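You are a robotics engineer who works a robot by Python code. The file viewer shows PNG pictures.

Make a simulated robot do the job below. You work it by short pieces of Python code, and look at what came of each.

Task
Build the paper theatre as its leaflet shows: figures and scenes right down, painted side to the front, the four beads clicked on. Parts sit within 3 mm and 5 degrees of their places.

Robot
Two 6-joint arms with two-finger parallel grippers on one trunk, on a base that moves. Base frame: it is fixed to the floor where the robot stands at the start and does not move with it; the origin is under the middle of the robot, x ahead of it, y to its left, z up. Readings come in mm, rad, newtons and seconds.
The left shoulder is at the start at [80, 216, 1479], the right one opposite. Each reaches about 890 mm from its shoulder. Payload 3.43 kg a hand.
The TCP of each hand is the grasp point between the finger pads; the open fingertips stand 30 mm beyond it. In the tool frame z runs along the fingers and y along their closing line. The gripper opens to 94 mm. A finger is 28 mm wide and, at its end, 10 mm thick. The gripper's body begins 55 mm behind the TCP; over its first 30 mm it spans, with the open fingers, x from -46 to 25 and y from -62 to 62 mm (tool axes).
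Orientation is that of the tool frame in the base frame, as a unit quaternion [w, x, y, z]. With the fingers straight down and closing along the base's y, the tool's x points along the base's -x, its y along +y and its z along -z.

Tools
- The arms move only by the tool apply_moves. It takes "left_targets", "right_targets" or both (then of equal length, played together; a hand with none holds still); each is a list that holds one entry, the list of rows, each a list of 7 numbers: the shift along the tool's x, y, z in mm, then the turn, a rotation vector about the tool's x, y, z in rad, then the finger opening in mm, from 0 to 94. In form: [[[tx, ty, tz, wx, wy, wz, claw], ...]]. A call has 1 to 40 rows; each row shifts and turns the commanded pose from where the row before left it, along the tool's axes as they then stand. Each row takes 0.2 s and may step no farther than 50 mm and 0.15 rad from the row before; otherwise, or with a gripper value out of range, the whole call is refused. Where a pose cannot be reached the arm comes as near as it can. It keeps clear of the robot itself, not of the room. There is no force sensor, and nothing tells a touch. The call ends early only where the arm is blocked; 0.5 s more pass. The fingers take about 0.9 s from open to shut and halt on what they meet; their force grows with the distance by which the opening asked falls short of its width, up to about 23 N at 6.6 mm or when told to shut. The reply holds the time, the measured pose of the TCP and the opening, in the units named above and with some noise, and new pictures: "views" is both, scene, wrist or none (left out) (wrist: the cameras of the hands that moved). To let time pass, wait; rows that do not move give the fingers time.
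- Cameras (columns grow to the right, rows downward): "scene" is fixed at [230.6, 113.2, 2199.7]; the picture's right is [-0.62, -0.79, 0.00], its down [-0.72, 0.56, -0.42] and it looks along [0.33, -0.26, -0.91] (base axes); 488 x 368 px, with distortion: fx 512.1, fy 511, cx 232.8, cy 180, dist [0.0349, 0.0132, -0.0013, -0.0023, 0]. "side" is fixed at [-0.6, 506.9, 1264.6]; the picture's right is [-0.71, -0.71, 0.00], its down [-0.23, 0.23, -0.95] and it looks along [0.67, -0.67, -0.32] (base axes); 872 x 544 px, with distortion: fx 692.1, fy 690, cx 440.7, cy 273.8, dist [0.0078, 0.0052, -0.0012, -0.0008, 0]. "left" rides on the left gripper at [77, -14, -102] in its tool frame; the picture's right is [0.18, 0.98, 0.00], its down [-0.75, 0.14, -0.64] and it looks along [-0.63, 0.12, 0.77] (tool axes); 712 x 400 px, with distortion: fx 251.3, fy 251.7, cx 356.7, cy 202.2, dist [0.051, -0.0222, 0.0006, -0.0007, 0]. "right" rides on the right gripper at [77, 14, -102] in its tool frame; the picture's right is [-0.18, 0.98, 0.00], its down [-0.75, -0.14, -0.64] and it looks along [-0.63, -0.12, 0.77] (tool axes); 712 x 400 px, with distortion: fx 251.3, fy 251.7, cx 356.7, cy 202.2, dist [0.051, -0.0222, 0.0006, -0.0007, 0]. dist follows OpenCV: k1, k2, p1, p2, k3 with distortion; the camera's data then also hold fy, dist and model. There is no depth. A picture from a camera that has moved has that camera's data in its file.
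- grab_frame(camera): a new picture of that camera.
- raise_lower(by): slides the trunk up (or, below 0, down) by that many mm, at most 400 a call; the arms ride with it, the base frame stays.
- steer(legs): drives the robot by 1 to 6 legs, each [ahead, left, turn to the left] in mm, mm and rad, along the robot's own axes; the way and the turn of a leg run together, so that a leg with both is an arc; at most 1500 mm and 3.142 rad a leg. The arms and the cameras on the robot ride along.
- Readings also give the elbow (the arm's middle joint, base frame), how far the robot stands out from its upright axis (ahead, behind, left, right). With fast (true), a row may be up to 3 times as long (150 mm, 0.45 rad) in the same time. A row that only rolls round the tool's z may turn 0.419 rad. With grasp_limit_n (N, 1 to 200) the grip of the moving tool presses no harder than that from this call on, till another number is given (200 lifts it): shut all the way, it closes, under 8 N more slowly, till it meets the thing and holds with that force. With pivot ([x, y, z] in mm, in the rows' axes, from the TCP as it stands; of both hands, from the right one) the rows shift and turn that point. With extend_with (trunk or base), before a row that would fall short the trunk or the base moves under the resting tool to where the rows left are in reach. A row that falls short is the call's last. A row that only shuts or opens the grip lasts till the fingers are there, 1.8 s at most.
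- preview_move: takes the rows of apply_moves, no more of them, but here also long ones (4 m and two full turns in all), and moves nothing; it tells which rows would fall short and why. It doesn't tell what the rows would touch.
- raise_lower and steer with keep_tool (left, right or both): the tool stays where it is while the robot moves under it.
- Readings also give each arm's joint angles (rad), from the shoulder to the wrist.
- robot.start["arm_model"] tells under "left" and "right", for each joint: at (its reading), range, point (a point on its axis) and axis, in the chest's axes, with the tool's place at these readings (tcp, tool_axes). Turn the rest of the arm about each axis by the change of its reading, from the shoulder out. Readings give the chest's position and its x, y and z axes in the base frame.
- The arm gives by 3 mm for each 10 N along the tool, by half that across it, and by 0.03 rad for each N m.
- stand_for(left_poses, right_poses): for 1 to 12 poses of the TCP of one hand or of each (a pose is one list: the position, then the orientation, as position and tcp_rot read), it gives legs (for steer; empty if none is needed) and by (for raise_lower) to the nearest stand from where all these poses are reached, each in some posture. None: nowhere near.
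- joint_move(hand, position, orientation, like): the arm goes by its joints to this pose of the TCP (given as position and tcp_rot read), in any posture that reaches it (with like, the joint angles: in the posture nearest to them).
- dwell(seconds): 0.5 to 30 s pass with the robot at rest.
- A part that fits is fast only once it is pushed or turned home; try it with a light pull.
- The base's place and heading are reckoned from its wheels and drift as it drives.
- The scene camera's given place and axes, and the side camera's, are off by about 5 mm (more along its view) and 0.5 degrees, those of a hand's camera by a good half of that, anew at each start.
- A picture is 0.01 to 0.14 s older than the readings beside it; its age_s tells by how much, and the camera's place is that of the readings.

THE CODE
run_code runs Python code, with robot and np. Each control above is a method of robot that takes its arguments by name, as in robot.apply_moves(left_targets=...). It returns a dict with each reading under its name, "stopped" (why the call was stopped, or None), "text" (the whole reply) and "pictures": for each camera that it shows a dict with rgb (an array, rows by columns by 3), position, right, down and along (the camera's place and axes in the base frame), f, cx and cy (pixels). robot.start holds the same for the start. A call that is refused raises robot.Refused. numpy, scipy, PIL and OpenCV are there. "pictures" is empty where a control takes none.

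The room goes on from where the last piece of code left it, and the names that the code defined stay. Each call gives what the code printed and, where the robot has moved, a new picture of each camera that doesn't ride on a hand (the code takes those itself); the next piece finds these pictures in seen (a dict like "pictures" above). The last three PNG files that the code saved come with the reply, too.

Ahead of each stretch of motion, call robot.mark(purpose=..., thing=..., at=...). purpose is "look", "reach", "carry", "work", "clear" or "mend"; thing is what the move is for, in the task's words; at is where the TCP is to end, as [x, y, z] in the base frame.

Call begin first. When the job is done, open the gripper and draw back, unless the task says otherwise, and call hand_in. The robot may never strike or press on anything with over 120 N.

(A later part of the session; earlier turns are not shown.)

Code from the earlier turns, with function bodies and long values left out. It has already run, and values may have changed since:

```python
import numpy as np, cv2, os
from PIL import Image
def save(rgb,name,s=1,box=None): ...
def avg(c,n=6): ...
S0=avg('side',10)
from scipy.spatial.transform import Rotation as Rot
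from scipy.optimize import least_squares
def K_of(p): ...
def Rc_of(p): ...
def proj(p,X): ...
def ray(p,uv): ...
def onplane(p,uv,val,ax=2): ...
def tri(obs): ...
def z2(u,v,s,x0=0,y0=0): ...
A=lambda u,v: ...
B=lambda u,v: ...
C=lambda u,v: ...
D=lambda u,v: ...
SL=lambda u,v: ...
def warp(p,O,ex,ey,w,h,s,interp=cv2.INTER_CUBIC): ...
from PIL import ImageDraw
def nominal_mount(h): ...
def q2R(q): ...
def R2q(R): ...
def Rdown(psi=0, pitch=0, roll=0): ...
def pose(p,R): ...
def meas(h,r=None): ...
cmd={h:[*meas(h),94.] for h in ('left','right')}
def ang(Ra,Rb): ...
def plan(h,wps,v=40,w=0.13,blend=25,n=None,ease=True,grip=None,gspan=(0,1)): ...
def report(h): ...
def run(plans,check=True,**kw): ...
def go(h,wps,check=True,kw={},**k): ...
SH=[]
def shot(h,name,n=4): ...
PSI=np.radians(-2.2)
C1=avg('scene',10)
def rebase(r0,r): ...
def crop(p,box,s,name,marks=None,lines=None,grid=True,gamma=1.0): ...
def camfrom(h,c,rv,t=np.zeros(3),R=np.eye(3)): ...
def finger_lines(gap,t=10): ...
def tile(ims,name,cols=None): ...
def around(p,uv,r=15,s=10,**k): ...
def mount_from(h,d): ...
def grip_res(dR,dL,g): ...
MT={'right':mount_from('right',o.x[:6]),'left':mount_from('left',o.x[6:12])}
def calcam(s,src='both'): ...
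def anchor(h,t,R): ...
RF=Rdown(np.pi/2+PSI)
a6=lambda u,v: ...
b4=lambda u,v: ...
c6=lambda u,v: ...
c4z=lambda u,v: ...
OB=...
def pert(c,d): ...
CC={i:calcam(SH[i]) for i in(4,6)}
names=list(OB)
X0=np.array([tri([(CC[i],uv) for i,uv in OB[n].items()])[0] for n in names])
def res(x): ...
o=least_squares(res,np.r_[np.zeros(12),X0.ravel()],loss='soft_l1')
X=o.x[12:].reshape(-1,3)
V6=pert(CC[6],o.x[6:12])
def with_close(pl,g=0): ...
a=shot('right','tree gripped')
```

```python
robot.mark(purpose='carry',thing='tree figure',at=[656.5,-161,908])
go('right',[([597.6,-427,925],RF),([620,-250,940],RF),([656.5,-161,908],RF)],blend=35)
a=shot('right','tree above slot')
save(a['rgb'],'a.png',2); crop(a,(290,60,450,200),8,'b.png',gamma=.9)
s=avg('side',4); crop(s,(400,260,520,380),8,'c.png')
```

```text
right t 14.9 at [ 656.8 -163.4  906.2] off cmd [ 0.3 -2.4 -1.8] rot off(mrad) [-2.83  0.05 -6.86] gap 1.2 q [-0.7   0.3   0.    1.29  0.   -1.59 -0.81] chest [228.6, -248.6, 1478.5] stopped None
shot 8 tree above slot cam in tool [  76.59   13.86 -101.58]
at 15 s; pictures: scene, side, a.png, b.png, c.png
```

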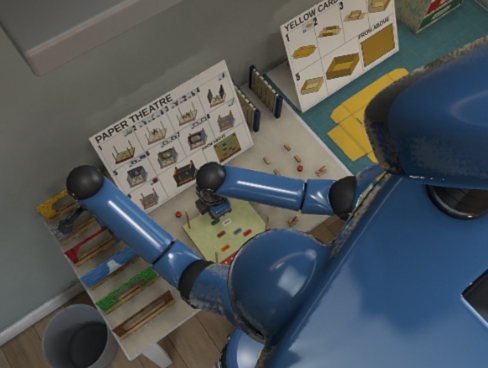

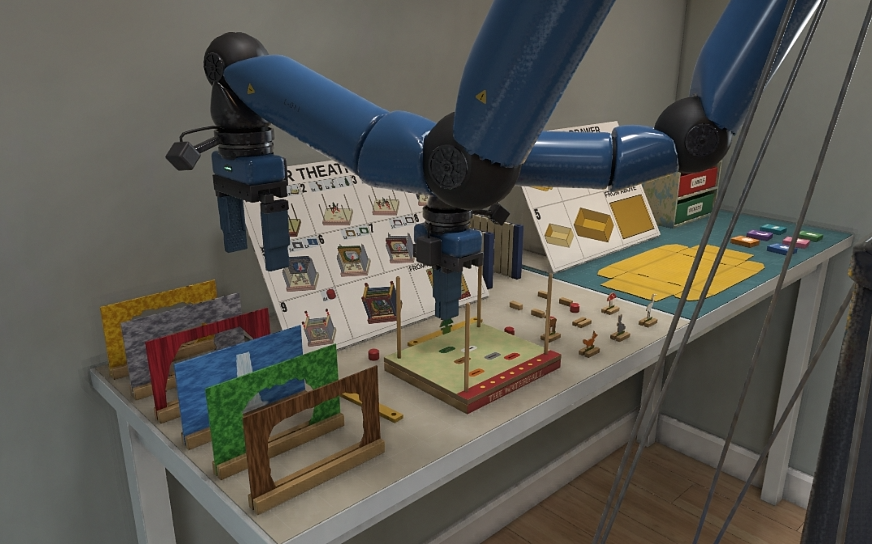

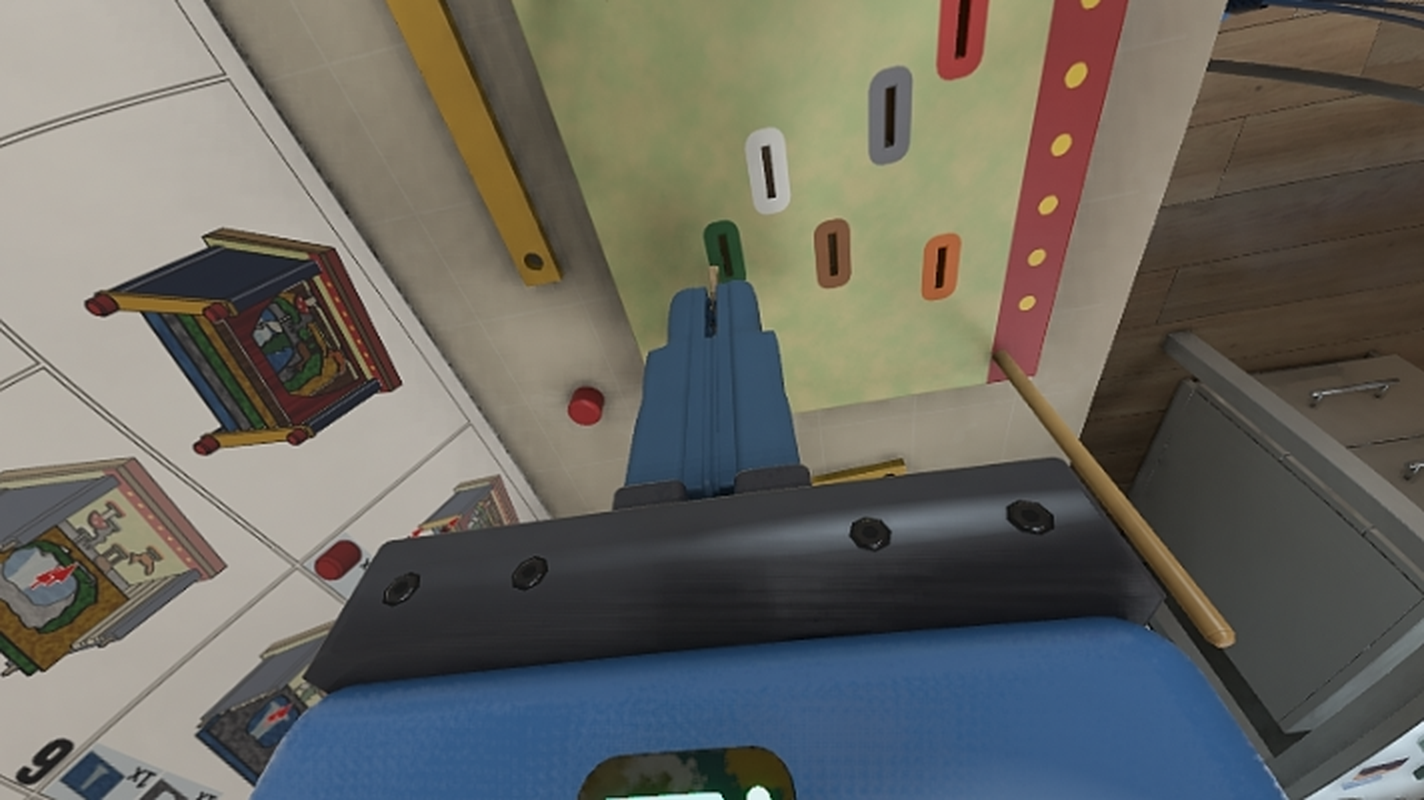

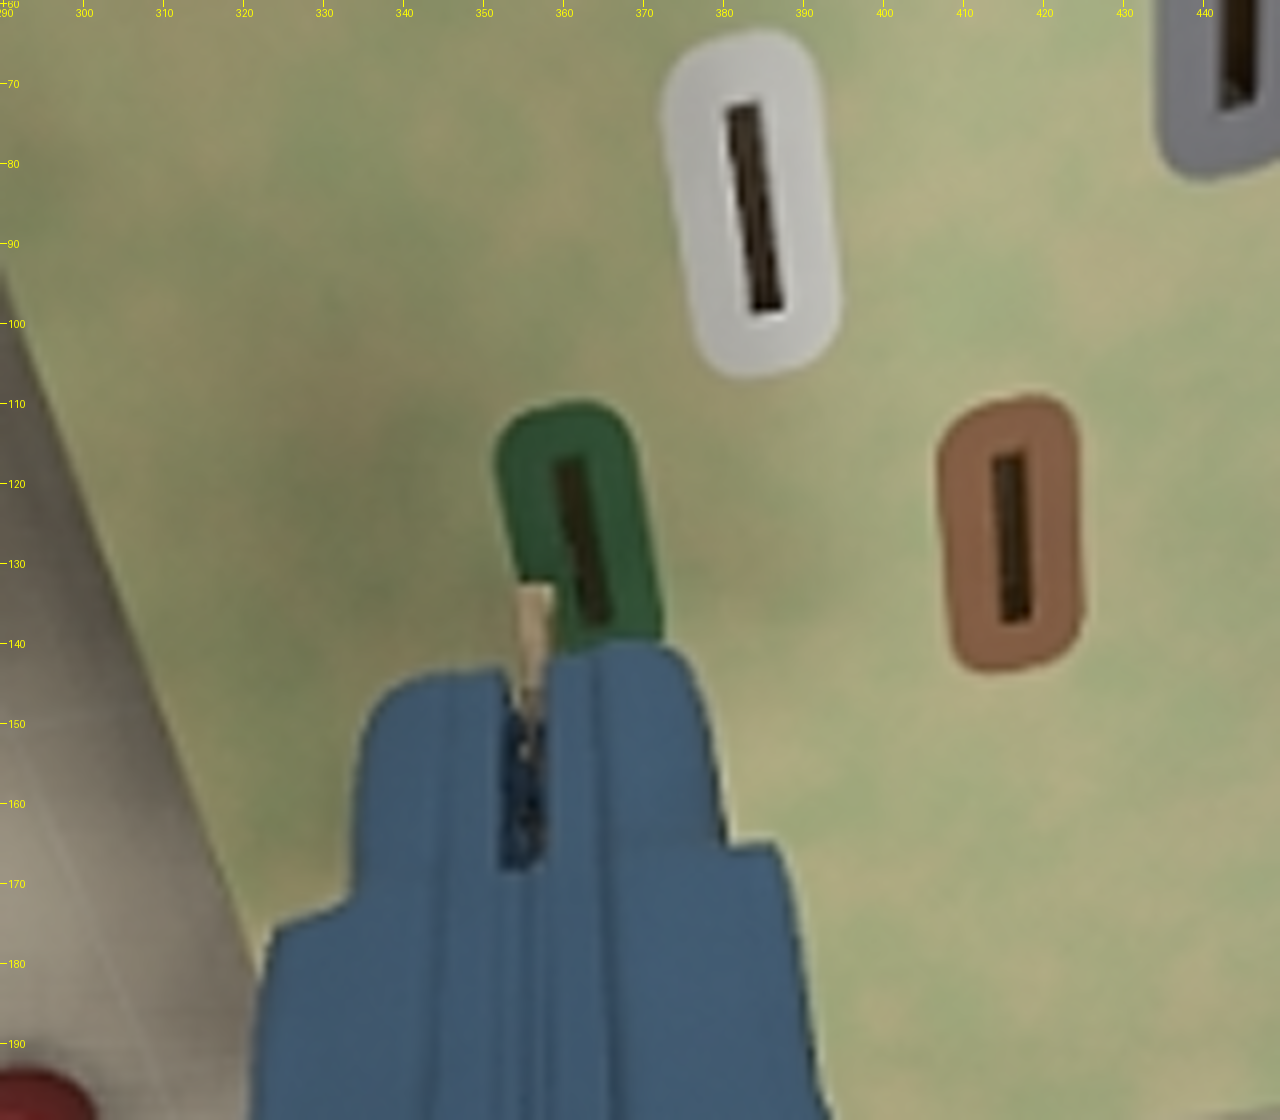

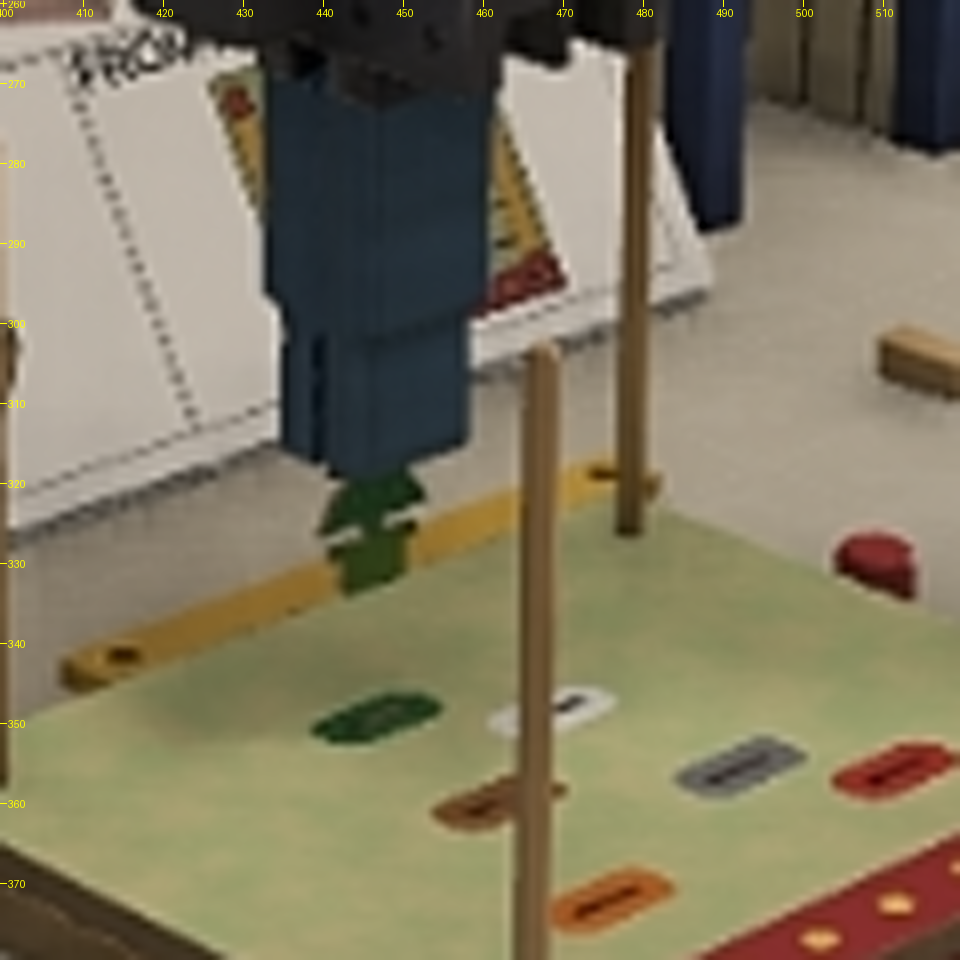

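```python
def Rz(a): return Rot.from_rotvec([0,0,a]).as_matrix()
def topview(c,ctr,yaw,hx,hy,s,name=None,z=None,marks=None,gamma=1):
    R=Rz(yaw); ex=-R[:,1]; ey=-R[:,0]
    O=np.array(ctr,float)-ex*hy-ey*hx
    im=warp(c,O,ex,ey,2*hy,2*hx,s); im=Image.fromarray((255*(im/255)**gamma).astype(np.uint8)); d=ImageDraw.Draw(im)
    st=10 if s>=4 else 20
    for y in range(-int(hy//st)*st,int(hy)+1,st): X=(hy-y)*s; d.line([X,0,X,6],fill=(255,255,0)); d.text((X-6,7),str(y),fill=(255,255,0))
    for x in range(-int(hx//st)*st,int(hx)+1,st): Y=(hx-x)*s; d.line([0,Y,6,Y],fill=(255,255,0)); d.text((8,Y-5),str(x),fill=(255,255,0))
    for m in (marks if marks is not None else []):
        X=(hy-m[1])*s-.5;Y=(hx-m[0])*s-.5; d.line([X-5,Y,X+5,Y],fill=(255,0,255)); d.line([X,Y-5,X,Y+5],fill=(255,0,255))
    if name: im.save(name)
    return im
c8=calcam(SH[8]); print(c8['tool'][0])
topview(c8,[616,-176,822],PSI,100,110,6,'a.png')
topview(calcam(SH[2]),[615,-170,822],PSI,100,110,6,'b.png')
topview(calcam(SH[1]),[615,-170,822],PSI,100,110,6,'c.png')
```

```text
[ 656.91 -163.1   906.07]
at 15 s; pictures: a.png, b.png, c.png
```

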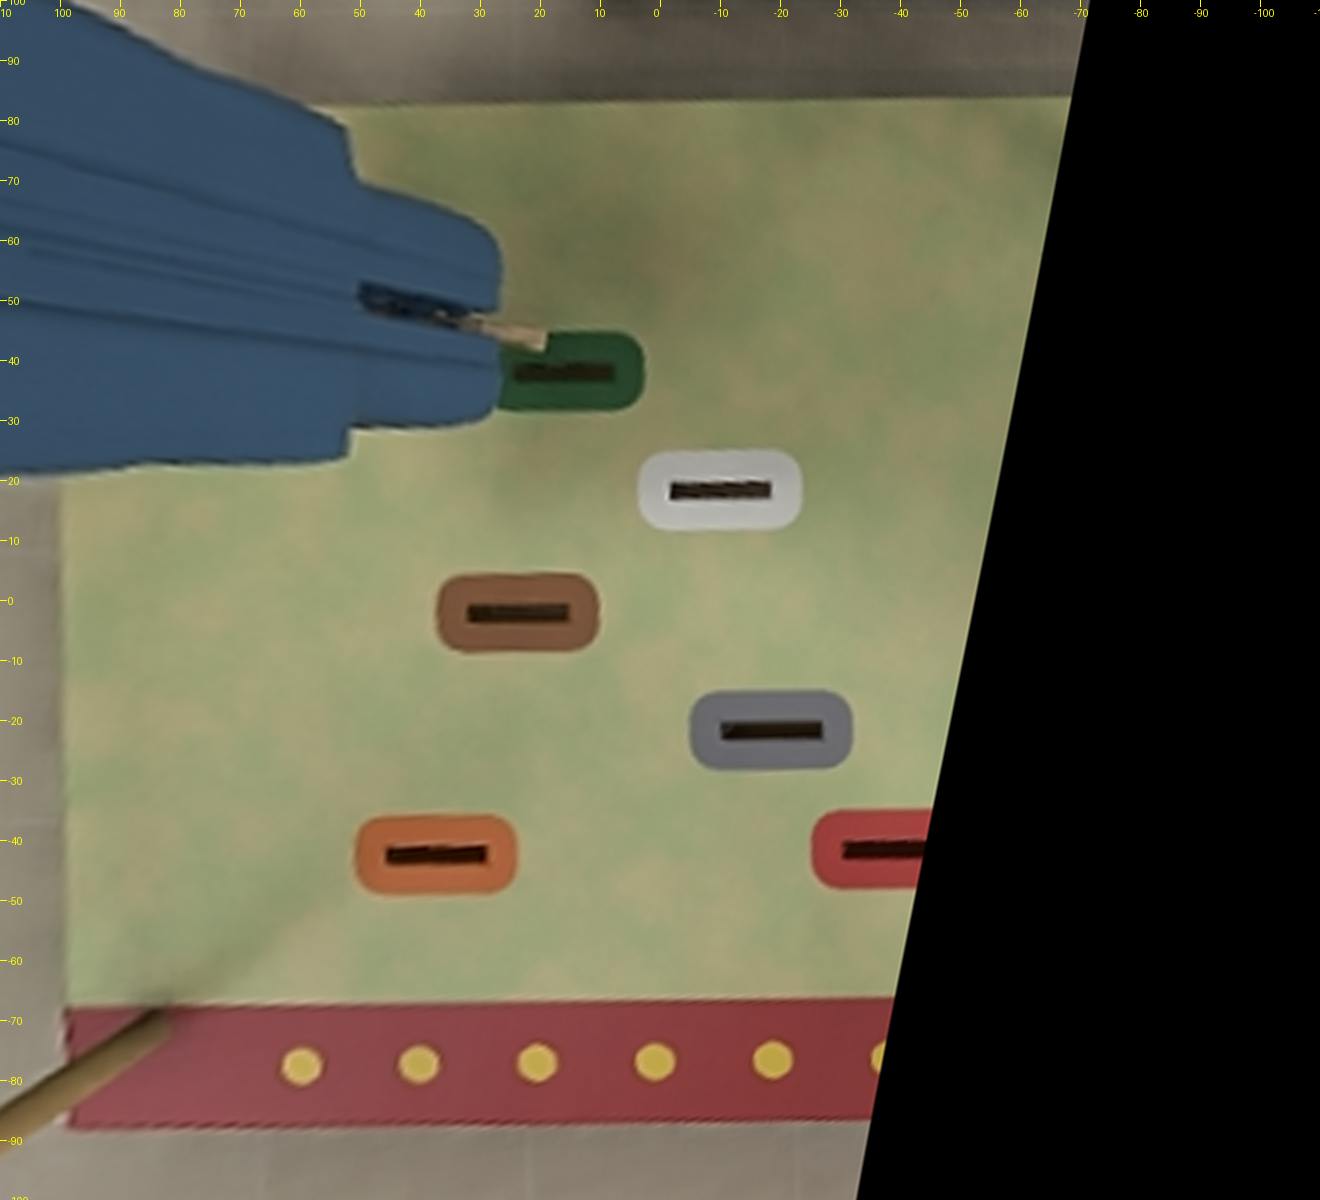

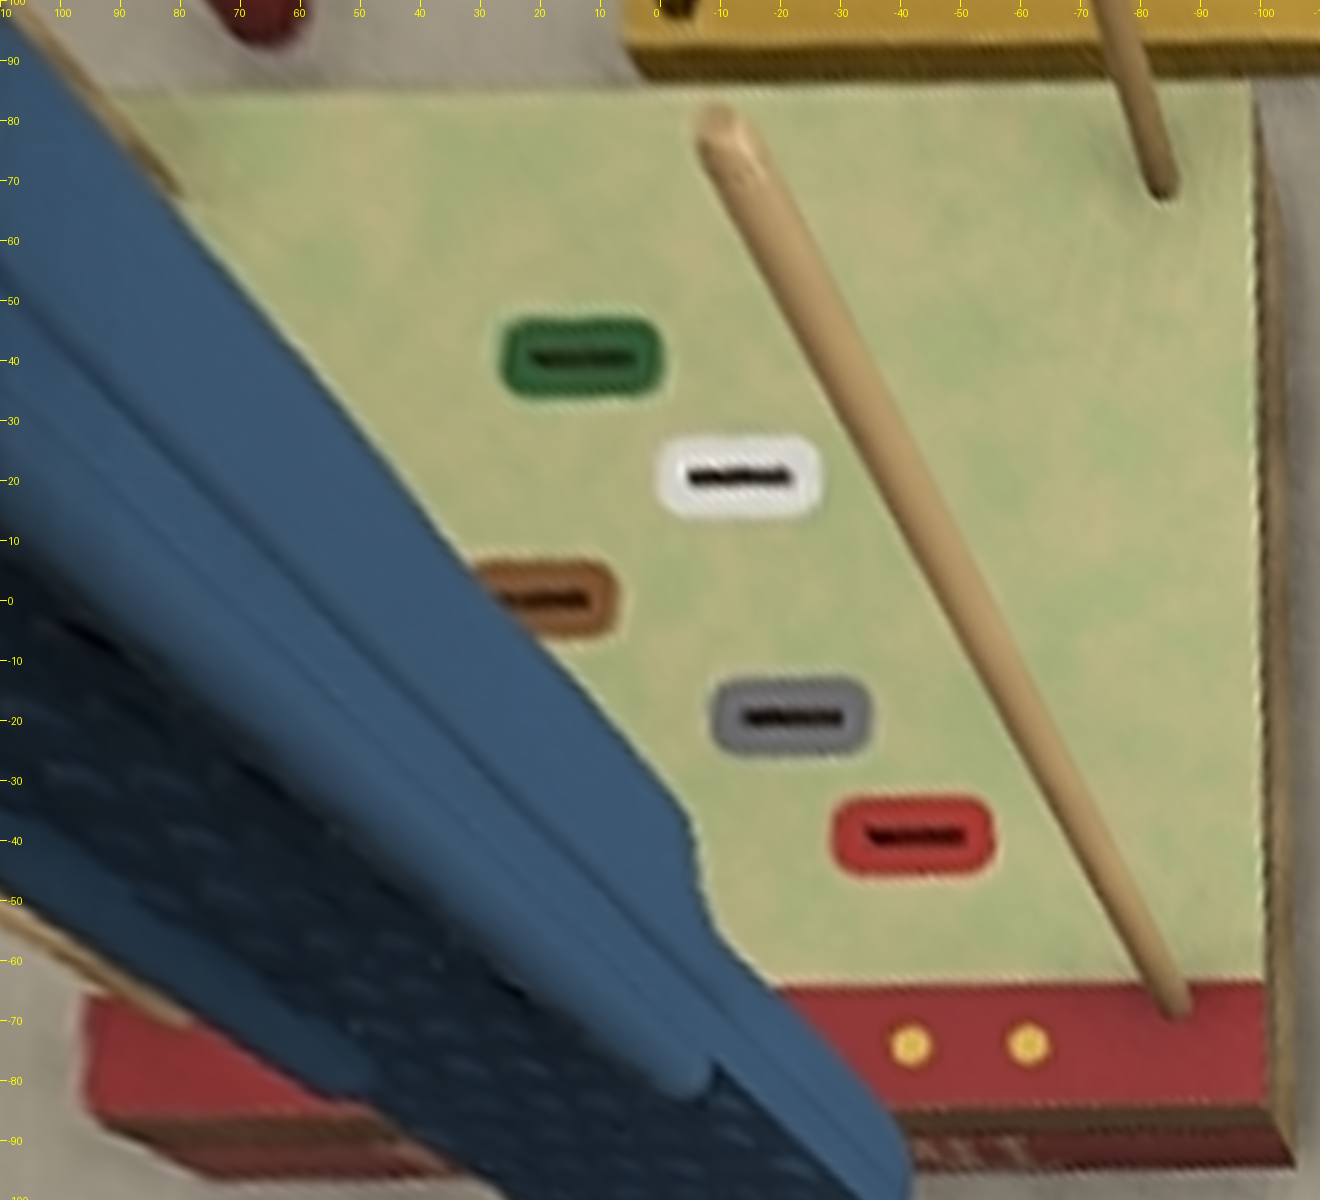

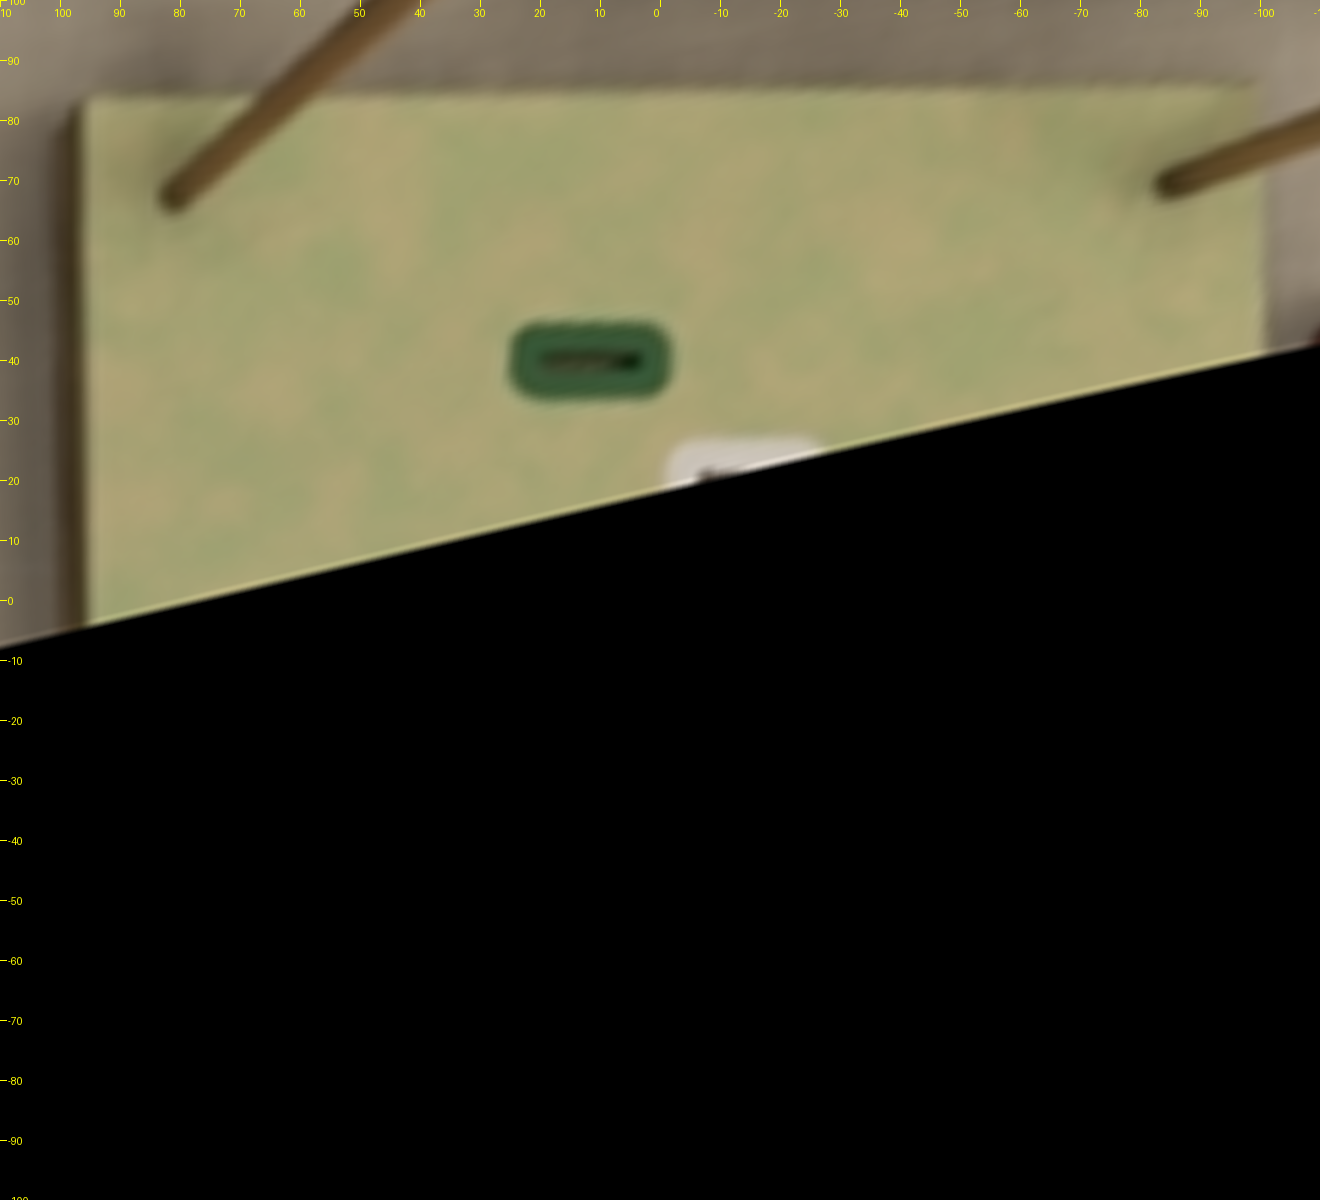

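```python
from scipy.ndimage import map_coordinates, gaussian_filter
def gripmask(h,gap):
    c=camfrom(h,*MT[h]); m=np.zeros((400,712),np.uint8)
    def box(x0,x1,y0,y1,z0,z1):
        Pp=proj(c,[[x,y,z] for x in(x0,x1) for y in(y0,y1) for z in(z0,z1)])
        cv2.fillConvexPoly(m,cv2.convexHull(np.round(Pp).astype(np.int32)),1)
    for s in(1,-1):
        box(-14,14,s*gap/2,s*(gap/2+11),0,30); box(-14,14,s*(gap/2-2),s*(gap/2+16),-45,1); box(-15,16,s*gap/2,s*(gap/2+17),-66,-44)
    box(-25,25,-50,50,-74,-54.5); box(-25,28,-52,52,-102,-74)
    m[330:,90:600]=1
    return cv2.dilate(m,np.ones((7,7),np.uint8))>0
def edges(c,X,T,rng=3.,mask=None,minmag=6.,pol=None,sig=.6,lin=False):
    """X points on model edges, T their tangents. returns valid, measured uv, normal, strength"""
    uv=proj(c,X); t=proj(c,X+.3*T)-uv; t/=np.linalg.norm(t,axis=1)[:,None]+1e-12; n=np.stack([-t[:,1],t[:,0]],1)
    key='_sm%g'%sig
    if key not in c: c[key]=[gaussian_filter(np.asarray(c['rgb'],float)[...,k],sig) for k in range(3)]
    H,W=c[key][0].shape; ds=np.arange(-rng-1,rng+1.01,.25)
    G=0
    prof=np.zeros((len(X),len(ds),3))
    for a in(-.7,0,.7):
        Q=uv[:,None]+ds[None,:,None]*n[:,None]+a*t[:,None]
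        for k in range(3): prof[...,k]+=map_coordinates(c[key][k],[Q[...,1],Q[...,0]],order=3 if False else 1,mode='nearest')/3
    g=prof[:,4:]-prof[:,:-4]; dd=ds[2:-2]; mag=np.sqrt((g**2).sum(2)/3)
    if pol is not None: mag=mag*((g.sum(2)*np.reshape(pol,(-1,1)))>=0)
    sc=mag*np.exp(-.5*(dd/(1.5*rng))**2); i=sc.argmax(1); ok=(i>1)&(i<len(dd)-2)
    mx=mag[np.arange(len(X)),i]; w=np.clip(mag-.55*mx[:,None],0,None)*(np.abs(dd[None]-dd[i][:,None])<=1.5)
    d=(w*dd).sum(1)/(w.sum(1)+1e-9)
    depth=(X-c['position'])@np.array(c['along']); Y=(X-c['position'])@Rc_of(c).T
    ok&=(mx>minmag)&(uv[:,0]>3)&(uv[:,0]<W-4)&(uv[:,1]>3)&(uv[:,1]<H-4)&(depth>15)&((Y[:,0]**2+Y[:,1]**2)<2.7*Y[:,2]**2)
    if mask is not None: ok&=~mask[np.clip(np.round(uv[:,1]).astype(int),0,H-1),np.clip(np.round(uv[:,0]).astype(int),0,W-1)]
    return ok,uv+d[:,None]*n,n,mx
def seg(a,b,n,m=0.):
    a=np.array(a,float);b=np.array(b,float); t=(b-a)/np.linalg.norm(b-a); s=np.linspace(0,1,n)[:,None] if n>1 else np.array([[.5]])
    return (a+m*t)*(1-s)+(b-m*t)*s,np.tile(t,(n,1))
def circ(cn,r,n,a0=0,a1=2*np.pi):
    a=a0+(np.arange(n)+.5)/n*(a1-a0); return np.array(cn,float)+r*np.stack([np.cos(a),np.sin(a),0*a],1),np.stack([-np.sin(a),np.cos(a),0*a],1)
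def cat(L): return np.concatenate([l[0] for l in L]),np.concatenate([l[1] for l in L])
def cyl(cn,r,z0,z1,eye,n):
    d=np.array(cn[:2])-eye[:2]; Ld=np.linalg.norm(d); d/=Ld; q=np.array([-d[1],d[0]]); k=min(r/Ld,.99); L=[]
    for s in(1,-1):
        e=np.array(cn[:2])+r*(s*q*np.sqrt(1-k*k)-d*k); L.append(seg([*e,z0],[*e,z1],n))
    return cat(L)
SLOTN=['green','white','brown','grey','red','orange']; SLOTX=[40,20,0,-20,-40,-40]
SG=dict(y0=15,y1=-11,y2=22.6,y3=-19.6,y4=-40,y5=36.3,sw=1.5,sl=8.5,pw=6.5,pl=13.5,hx=85,hy=98,band=-65,dx=-75,dp=19.6,dr=3.2,px=68,py=83,pr=3.)
def stage_model(g,eye,slots=range(6),inner=True,posts=(0,1,2,3),pz=(4,118),rim=True,dots=True):
    L=[]
    for i in slots:
        x,y=SLOTX[i],g['y%d'%i]
        for s in(1,-1):
            L+=[seg([x+s*g['pw'],y-8,0],[x+s*g['pw'],y+8,0],8),seg([x-2,y+s*g['pl'],0],[x+2,y+s*g['pl'],0],3)]
            if inner: L+=[seg([x+s*g['sw'],y-7,0],[x+s*g['sw'],y+7,0],8),seg([x-.3,y+s*g['sl'],0],[x+.3,y+s*g['sl'],0],2)]
    if dots:
        for k in range(-3,4): L.append(circ([g['dx'],k*g['dp'],0],g['dr'],10))
        L.append(seg([g['band'],-74,0],[g['band'],74,0],40))
    if rim:
        for s in(1,-1): L+=[seg([s*g['hx'],-94,0],[s*g['hx'],94,0],36),seg([-80,s*g['hy'],0],[80,s*g['hy'],0],30)]
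    for k in posts:
        sx,sy=[(1,1),(1,-1),(-1,1),(-1,-1)][k]; L.append(cyl([sx*g['px'],sy*g['py']],g['pr'],pz[0],pz[1],eye,16))
    return cat(L)
def movecam(c,d):
    """shift the camera by d[:3] and turn it about its own place by d[3:] mrad"""
    R=Rot.from_rotvec(np.array(d[3:])/1000).as_matrix(); o=dict(c); o['position']=c['position']+d[:3]
    for k in('right','down','along'): o[k]=R@np.array(c[k])
    return o
def toolof(c,h=None):
    h=h or c['hand']; R=Rc_of(c).T@Rot.from_rotvec(MT[h][1]).as_matrix(); return c['position']-R@MT[h][0],R
STG=[np.array([614.3,-175,822.]),np.radians(-1.55)]
s2w=lambda X:np.array(X,float)@Rz(STG[1]).T+STG[0]
w2s=lambda X:(np.array(X,float)-STG[0])@Rz(STG[1])
def fitcam(c,model,mask=None,rngs=(4,3,2,1.5),sp=3.,sr=6.,verbose=True,minmag=6):
    d=np.zeros(6)
    for rng in rngs:
        cc=movecam(c,d); X,T=model(cc); ok,m,n,mx=edges(cc,X,T,rng,mask,minmag)
        for k in cc:
            if k.startswith('_sm'): c[k]=cc[k]
        f=lambda d:np.r_[((proj(movecam(c,d),X[ok])-m[ok])*n[ok]).sum(1)/.25,d[:3]/sp,d[3:]/sr]
        o=least_squares(f,d,loss='cauchy',f_scale=max(1,rng-1)); d=o.x
    e=o.fun[:-6]*.25
    if verbose: print('fit d',d,'n',ok.sum(),'med err %.2f'%np.median(np.abs(e)),'inl %.2f'%np.mean(np.abs(e)<.5))
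    cc=movecam(c,d); cc['fit']=(X[ok],m[ok],e); return cc
def stagefn(**k):
    def f(c):
        X,T=stage_model(SG,w2s(c['position']),**k); return s2w(X),T@Rz(STG[1]).T
    return f
def showfit(c,name,box=None,s=2):
    X,m,e=c['fit']; H,W=c['rgb'].shape[:2]; box=box or(0,0,W,H); im=crop(c,box,s,None,grid=s>3); d=ImageDraw.Draw(im)
    for q,ee in zip(proj(c,X),e):
        u,v=(q[0]-box[0]+.5)*s-.5,(q[1]-box[1]+.5)*s-.5; d.ellipse([u-1,v-1,u+1,v+1],fill=(0,255,255) if abs(ee)<.5 else (255,0,0))
    if name: im.save(name)
    return im
VIEWS={}
for key,c,m,off,kw in(('8',calcam(SH[8]),gripmask('right',2),[0,0,0],{}),('2',calcam(SH[2]),gripmask('right',94),[0,-4,0],{}),('0',calcam(SH[0]),gripmask('right',94),[0,-4,0],dict(inner=False)),('1',calcam(SH[1]),gripmask('left',94),[0,-3,0],dict(inner=False)),('S',dict(S0),None,[0,-4,-4],dict(inner=False)),('C',dict(C1),None,[0,-4,-4],dict(inner=False,posts=()))):
    VIEWS[key]=(fitcam(movecam(c,np.r_[off,0,0,0]),stagefn(**kw),m,rngs=(4,3,2,1.5) if key in '820' else (3,2,1.5)),m,kw)
showfit(VIEWS['8'][0],'a.png'); showfit(VIEWS['2'][0],'b.png',(0,80,330,340),4); showfit(VIEWS['S'][0],'c.png',(370,240,580,420),6)
```

```text
fit d [-0.63  0.05  0.11 -1.54 -4.65  0.85] n 385 med err 0.18 inl 0.84
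fit d [-0.29  0.52  1.48  0.83  4.25 -0.1 ] n 337 med err 0.11 inl 0.98
fit d [ 0.01  1.81 -1.63  1.72  0.67 -2.65] n 363 med err 0.19 inl 0.93
fit d [-1.76 -0.74  3.57  4.88 -0.9   1.64] n 151 med err 0.13 inl 0.89
fit d [ 1.52  0.85  3.33  1.44  5.89 -0.75] n 472 med err 0.15 inl 0.90
fit d [-3.3  -4.17  5.03 -0.36  1.39  7.12] n 368 med err 0.16 inl 0.81
at 15 s; pictures: a.png, b.png, c.png
```

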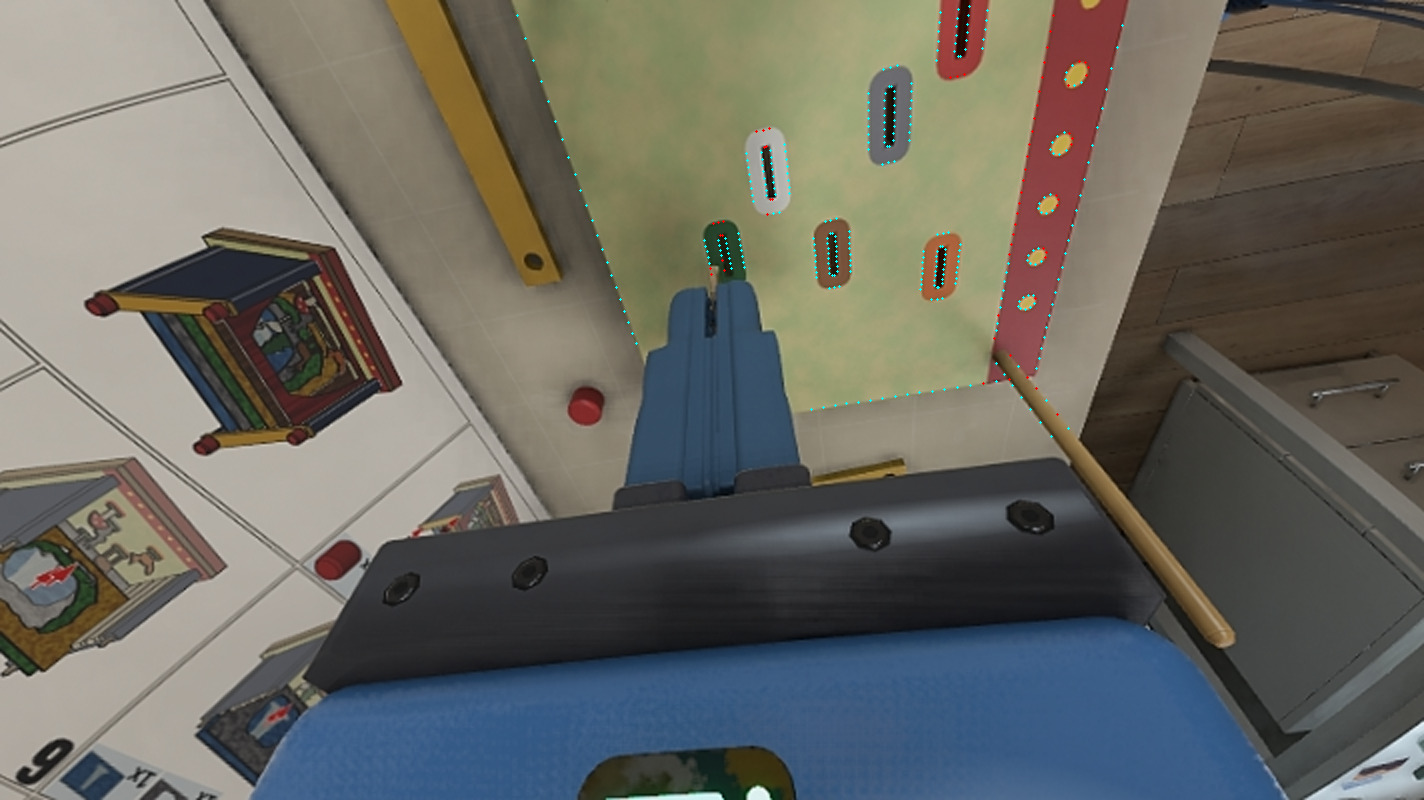

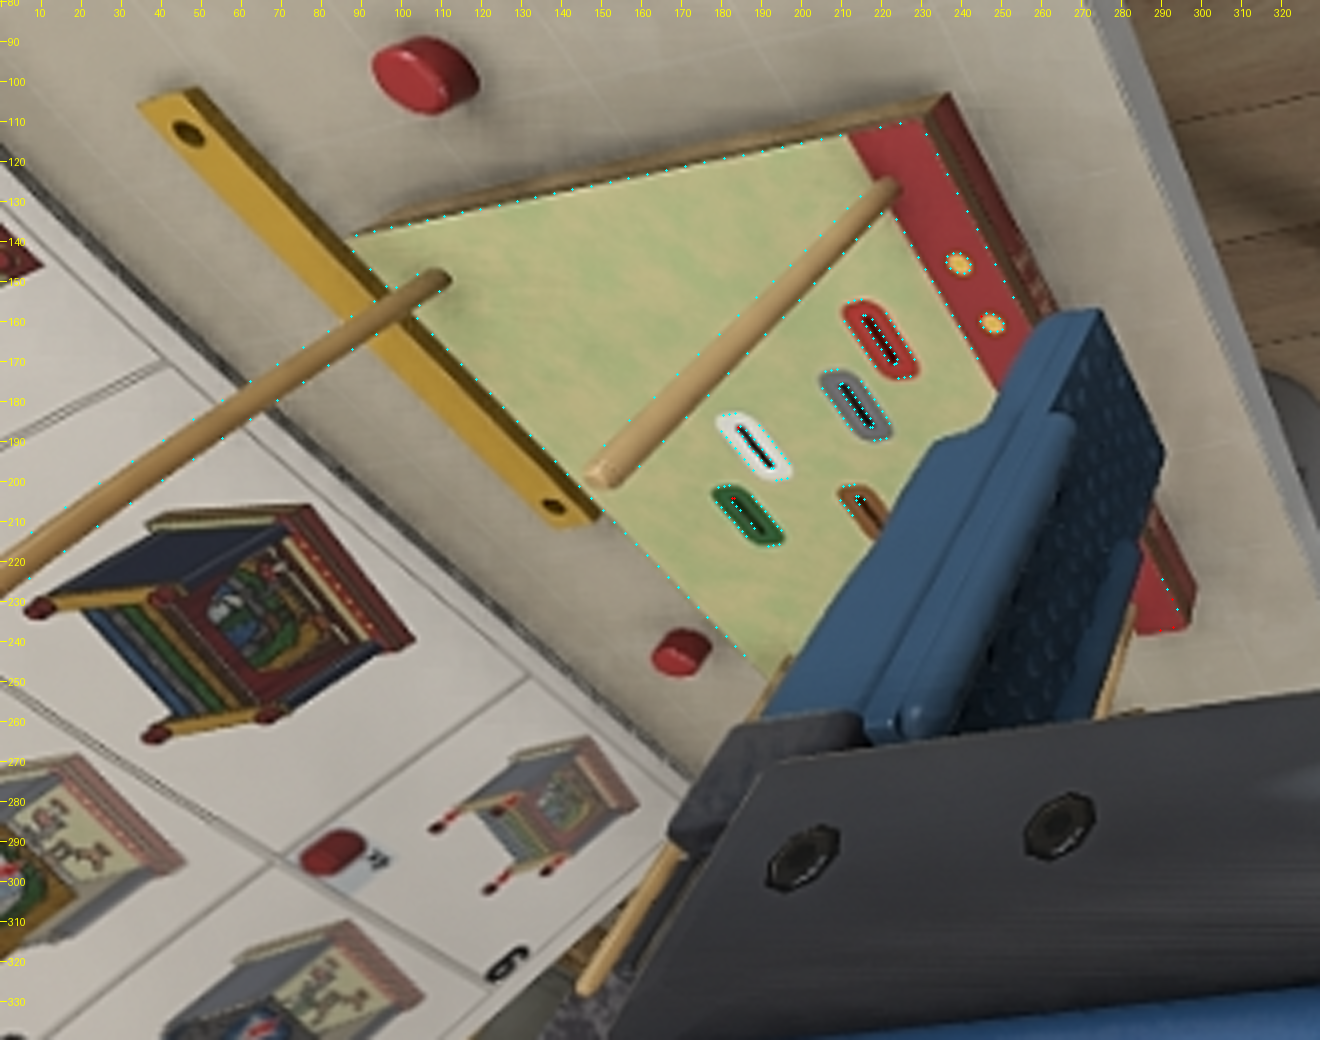

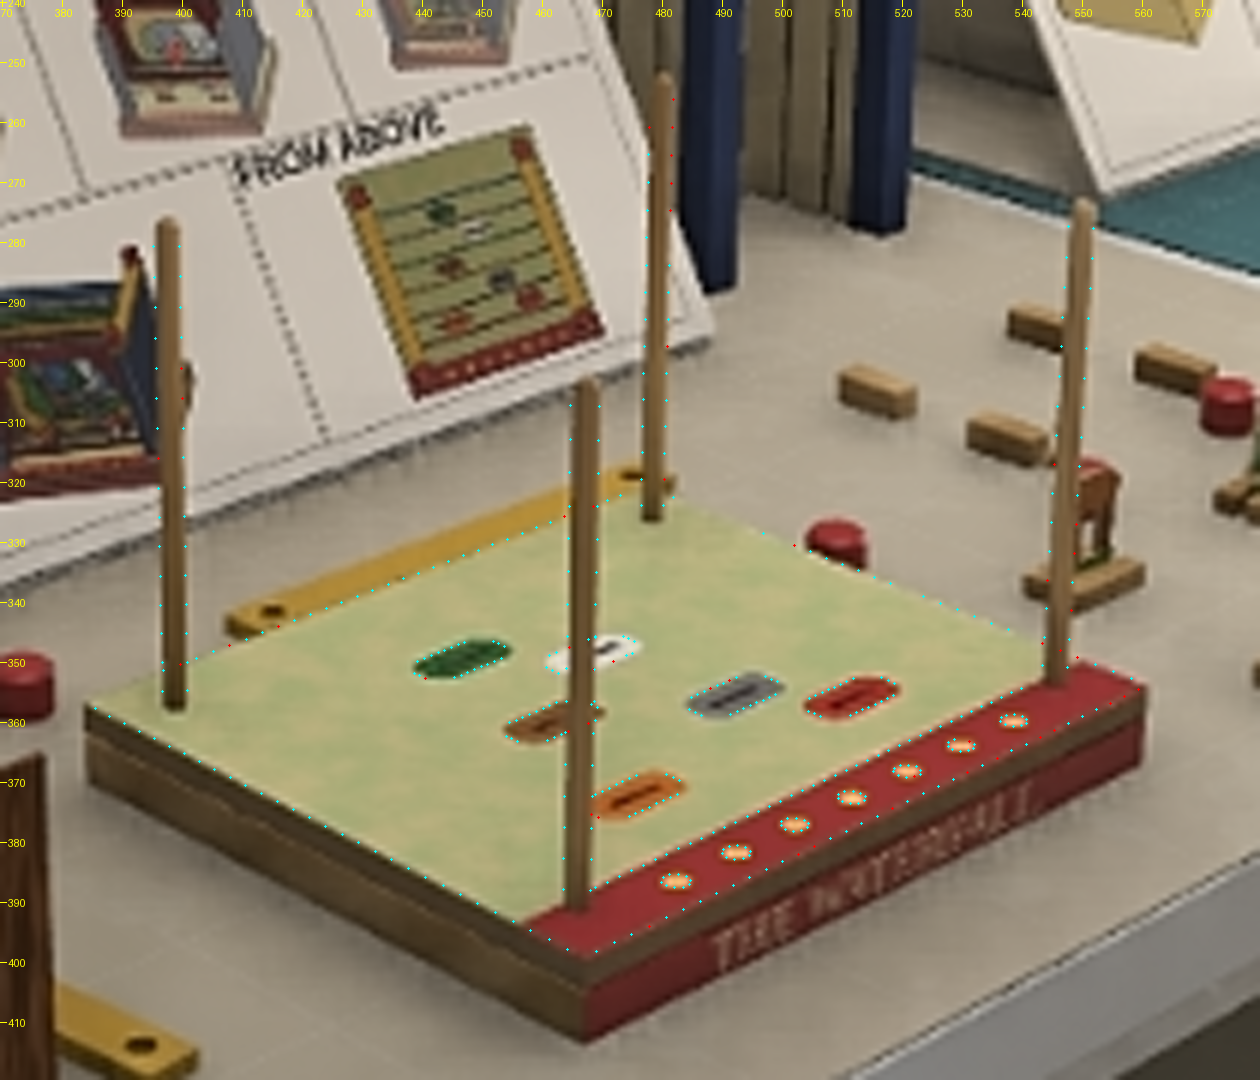

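```python
def refine_stage(VIEWS,keys):
    ks=list(VIEWS); obs={}
    for k in ks:
        c,m,kw=VIEWS[k]; X,T=stagefn(**kw)(c); obs[k]=edges(c,X,T,1.5,m)
    def f(x):
        g=dict(SG); g.update(zip(keys,x[:len(keys)])); r=[]
        for j,k in enumerate(ks):
            c,m,kw=VIEWS[k]; d=x[len(keys)+6*j:len(keys)+6*j+6]; cc=movecam(c,d)
            X=s2w(stage_model(g,w2s(c['position']),**kw)[0]); ok,mm,n,_=obs[k]
            r+=[((proj(cc,X[ok])-mm[ok])*n[ok]).sum(1)/.25,d/5]
        return np.concatenate(r)
    o=least_squares(f,np.r_[[SG[k] for k in keys],np.zeros(6*len(ks))],loss='cauchy')
    SG.update(zip(keys,map(float,o.x[:len(keys)])))
    for j,k in enumerate(ks): c,m,kw=VIEWS[k]; VIEWS[k]=(movecam(c,o.x[len(keys)+6*j:len(keys)+6*j+6]),m,kw)
    print({k:round(v,2) for k,v in SG.items()},o.cost)
for i in range(2): refine_stage(VIEWS,list(SG))
c8=VIEWS['8'][0]; t8,R8=toolof(c8)
SIDE=VIEWS['S'][0]; SCENE=VIEWS['C'][0]
def sidecam(n=6):
    c={k:v for k,v in SIDE.items() if not k.startswith('_sm') and k!='fit'}; c['rgb']=avg('side',n)['rgb']; return c
def rotoff(R,Rn): return 1000*Rot.from_matrix(R@Rn.T).as_rotvec()
RS=Rdown(np.pi/2+STG[1])
print('tool in stage',w2s(t8),'rot vs stage mrad',rotoff(R8,RS),'cmd',w2s(cmd['right'][0]),rotoff(cmd['right'][1],RS))
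def planeview(c,t,R,xr,zr,s,name=None,yoff=0,gamma=.8,marks=None):
    """view of the tool's x-z plane; picture right = tool +x, down = tool +z"""
    O=t+R@np.array([xr[0],yoff,zr[0]]); im=warp(c,O,R[:,0],R[:,2],xr[1]-xr[0],zr[1]-zr[0],s,cv2.INTER_LANCZOS4)
    im=Image.fromarray((255*(im/255)**gamma).astype(np.uint8)); d=ImageDraw.Draw(im); st=5 if s>=8 else 10
    for x in range(int(np.ceil(xr[0]/st))*st,int(xr[1]),st): X=(x-xr[0])*s; d.line([X,0,X,8],fill=(255,255,0)); d.text((X-6,9),str(x),fill=(255,255,0))
    for z in range(int(np.ceil(zr[0]/st))*st,int(zr[1]),st): Y=(z-zr[0])*s; d.line([0,Y,8,Y],fill=(255,255,0)); d.text((10,Y-5),str(z),fill=(255,255,0))
    for L in marks or []: d.line([((q[0]-xr[0])*s,(q[1]-zr[0])*s) for q in L],fill=(0,255,255))
    if name: im.save(name)
    return im
sc=sidecam(8)
planeview(sc,t8,R8,(-25,30),(15,70),16,'a.png',yoff=1)
ct=camfrom('right',*MT['right'])
for z in(44,46,48,50): print(z,onplane(ct,(354.2,132.6),z),onplane(ct,(358.5,132.6),z))
crop(SH[8],(340,120,375,160),24,'b.png',gamma=.8,lines=[proj(ct,[[14,1,30],[14,-1,30]]),proj(ct,[[11,1,56],[11,-1,56],[-3,-1,56],[-3,1,56],[11,1,56]])])
```

```text
{'y0': 13.92, 'y1': -11.94, 'y2': 21.99, 'y3': -19.99, 'y4': -39.99, 'y5': 36.0, 'sw': 1.48, 'sl': 8.45, 'pw': 6.55, 'pl': 13.51, 'hx': 84.93, 'hy': 97.81, 'band': -64.44, 'dx': -74.6, 'dp': 19.57, 'dr': 3.0, 'px': 67.82, 'py': 82.78, 'pr': 2.91} 505.54116070338426
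{'y0': 13.9, 'y1': -11.97, 'y2': 21.96, 'y3': -20.01, 'y4': -40.0, 'y5': 35.98, 'sw': 1.48, 'sl': 8.45, 'pw': 6.55, 'pl': 13.51, 'hx': 84.92, 'hy': 97.78, 'band': -64.44, 'dx': -74.61, 'dp': 19.56, 'dr': 3.0, 'px': 67.82, 'py': 82.75, 'pr': 2.91} 515.4835932472131
tool in stage [41.96 12.17 84.05] rot vs stage mrad [ -0.02  -5.86 -20.49] cmd [41.81 15.14 86.  ] [  0.     0.   -11.34]
44 [13.35 -0.78 44.  ] [12.87  1.78 44.  ]
46 [12.46 -0.96 46.  ] [11.97  1.64 46.  ]
48 [11.57 -1.14 48.  ] [11.08  1.49 48.  ]
50 [10.69 -1.32 50.  ] [10.18  1.34 50.  ]
at 15 s; pictures: a.png, b.png
```

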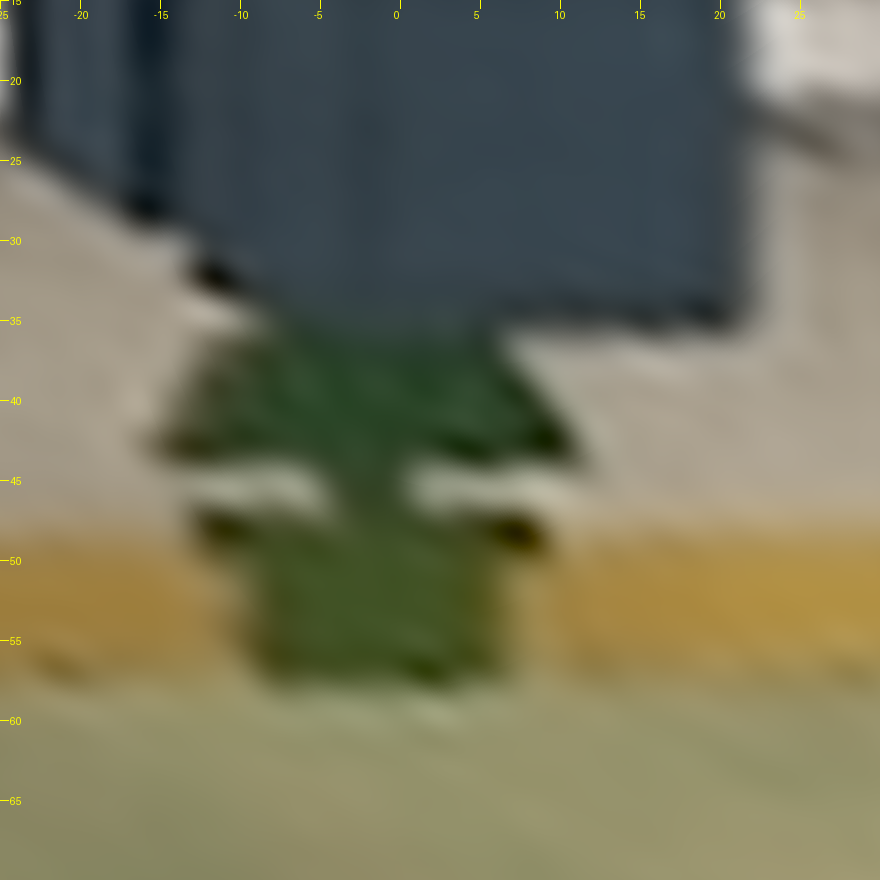

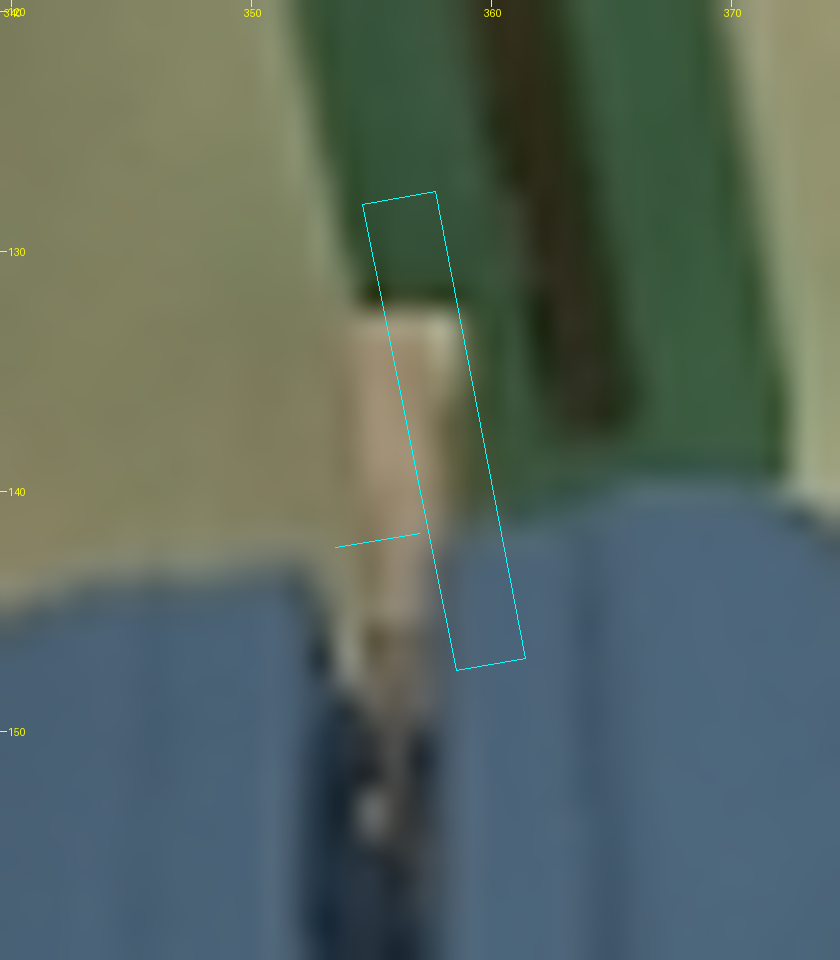

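```python
SG.update(y0=14,y1=-12,y2=22,y3=-20,y4=-40,y5=36)
def look(h,name,gap=None,n=4,init=None,verbose=True,**kw):
    s=shot(h,name,n); c=calcam(s)
    if init is not None:
        c2=camfrom(h,*MT[h],*init); c2.update(rgb=s['rgb'],hand=h); c=c2
    c=fitcam(c,stagefn(**kw),gripmask(h,s['gap'] if gap is None else gap),verbose=verbose); c['hand']=h; s['vis']=c
    t,R=toolof(c); c['tool']=(t,R)
    print('  visual TCP in stage',w2s(t),'| minus cmd',(t-cmd[h][0])@Rz(STG[1]),'rot',rotoff(R,cmd[h][1]),'| minus reading',t-s['tcp'][0],'| minus cam reading',t-calcam(s,'cam')['tool'][0])
    return c
anchor('right',t8,R8)
go('right',[(s2w([40.25,14.3,60.5]),RS)],v=12)
c=look('right','tree hover')
t,R=c['tool']
tab=np.array([[7.3,1.25,57.5],[7.3,-.75,57.5],[-6.7,-.75,57.5],[-6.7,1.25,57.5],[7.3,1.25,57.5]])
print(w2s(t+tab[:4]@R.T))
crop(c,(330,105,385,160),16,'b.png',gamma=.8,lines=[proj(c,t+tab@R.T)])
sc=sidecam(6); planeview(sc,t,R,(-25,30),(15,70),16,'a.png',yoff=1)
```

```text
right t 16.1 at [ 656.3 -159.6  885.2] off cmd [1.38 2.19 2.7 ] rot off(mrad) [-1.28  9.91  5.85] gap 1.2 q [-0.71  0.32  0.    1.19  0.01 -1.52 -0.83] chest [229.0, -248.2, 1478.5] stopped None
shot 9 tree hover cam in tool [  77.98   15.56 -101.73]
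fit d [-0.84 -0.55 -0.82 -0.37 -4.51 -3.84] n 368 med err 0.12 inl 0.98
  visual TCP in stage [40.71 15.37 62.28] | minus cmd [0.46 1.07 1.78] rot [-1.88  5.23  2.31] | minus reading [-0.89 -1.13 -0.92] | minus cam reading [ 0.7  -0.14 -0.64]
[[39.18  7.96  4.8 ]
 [41.18  7.96  4.79]
 [41.14 21.96  4.76]
 [39.14 21.96  4.77]]
at 16 s; pictures: scene, side, b.png, a.png
```

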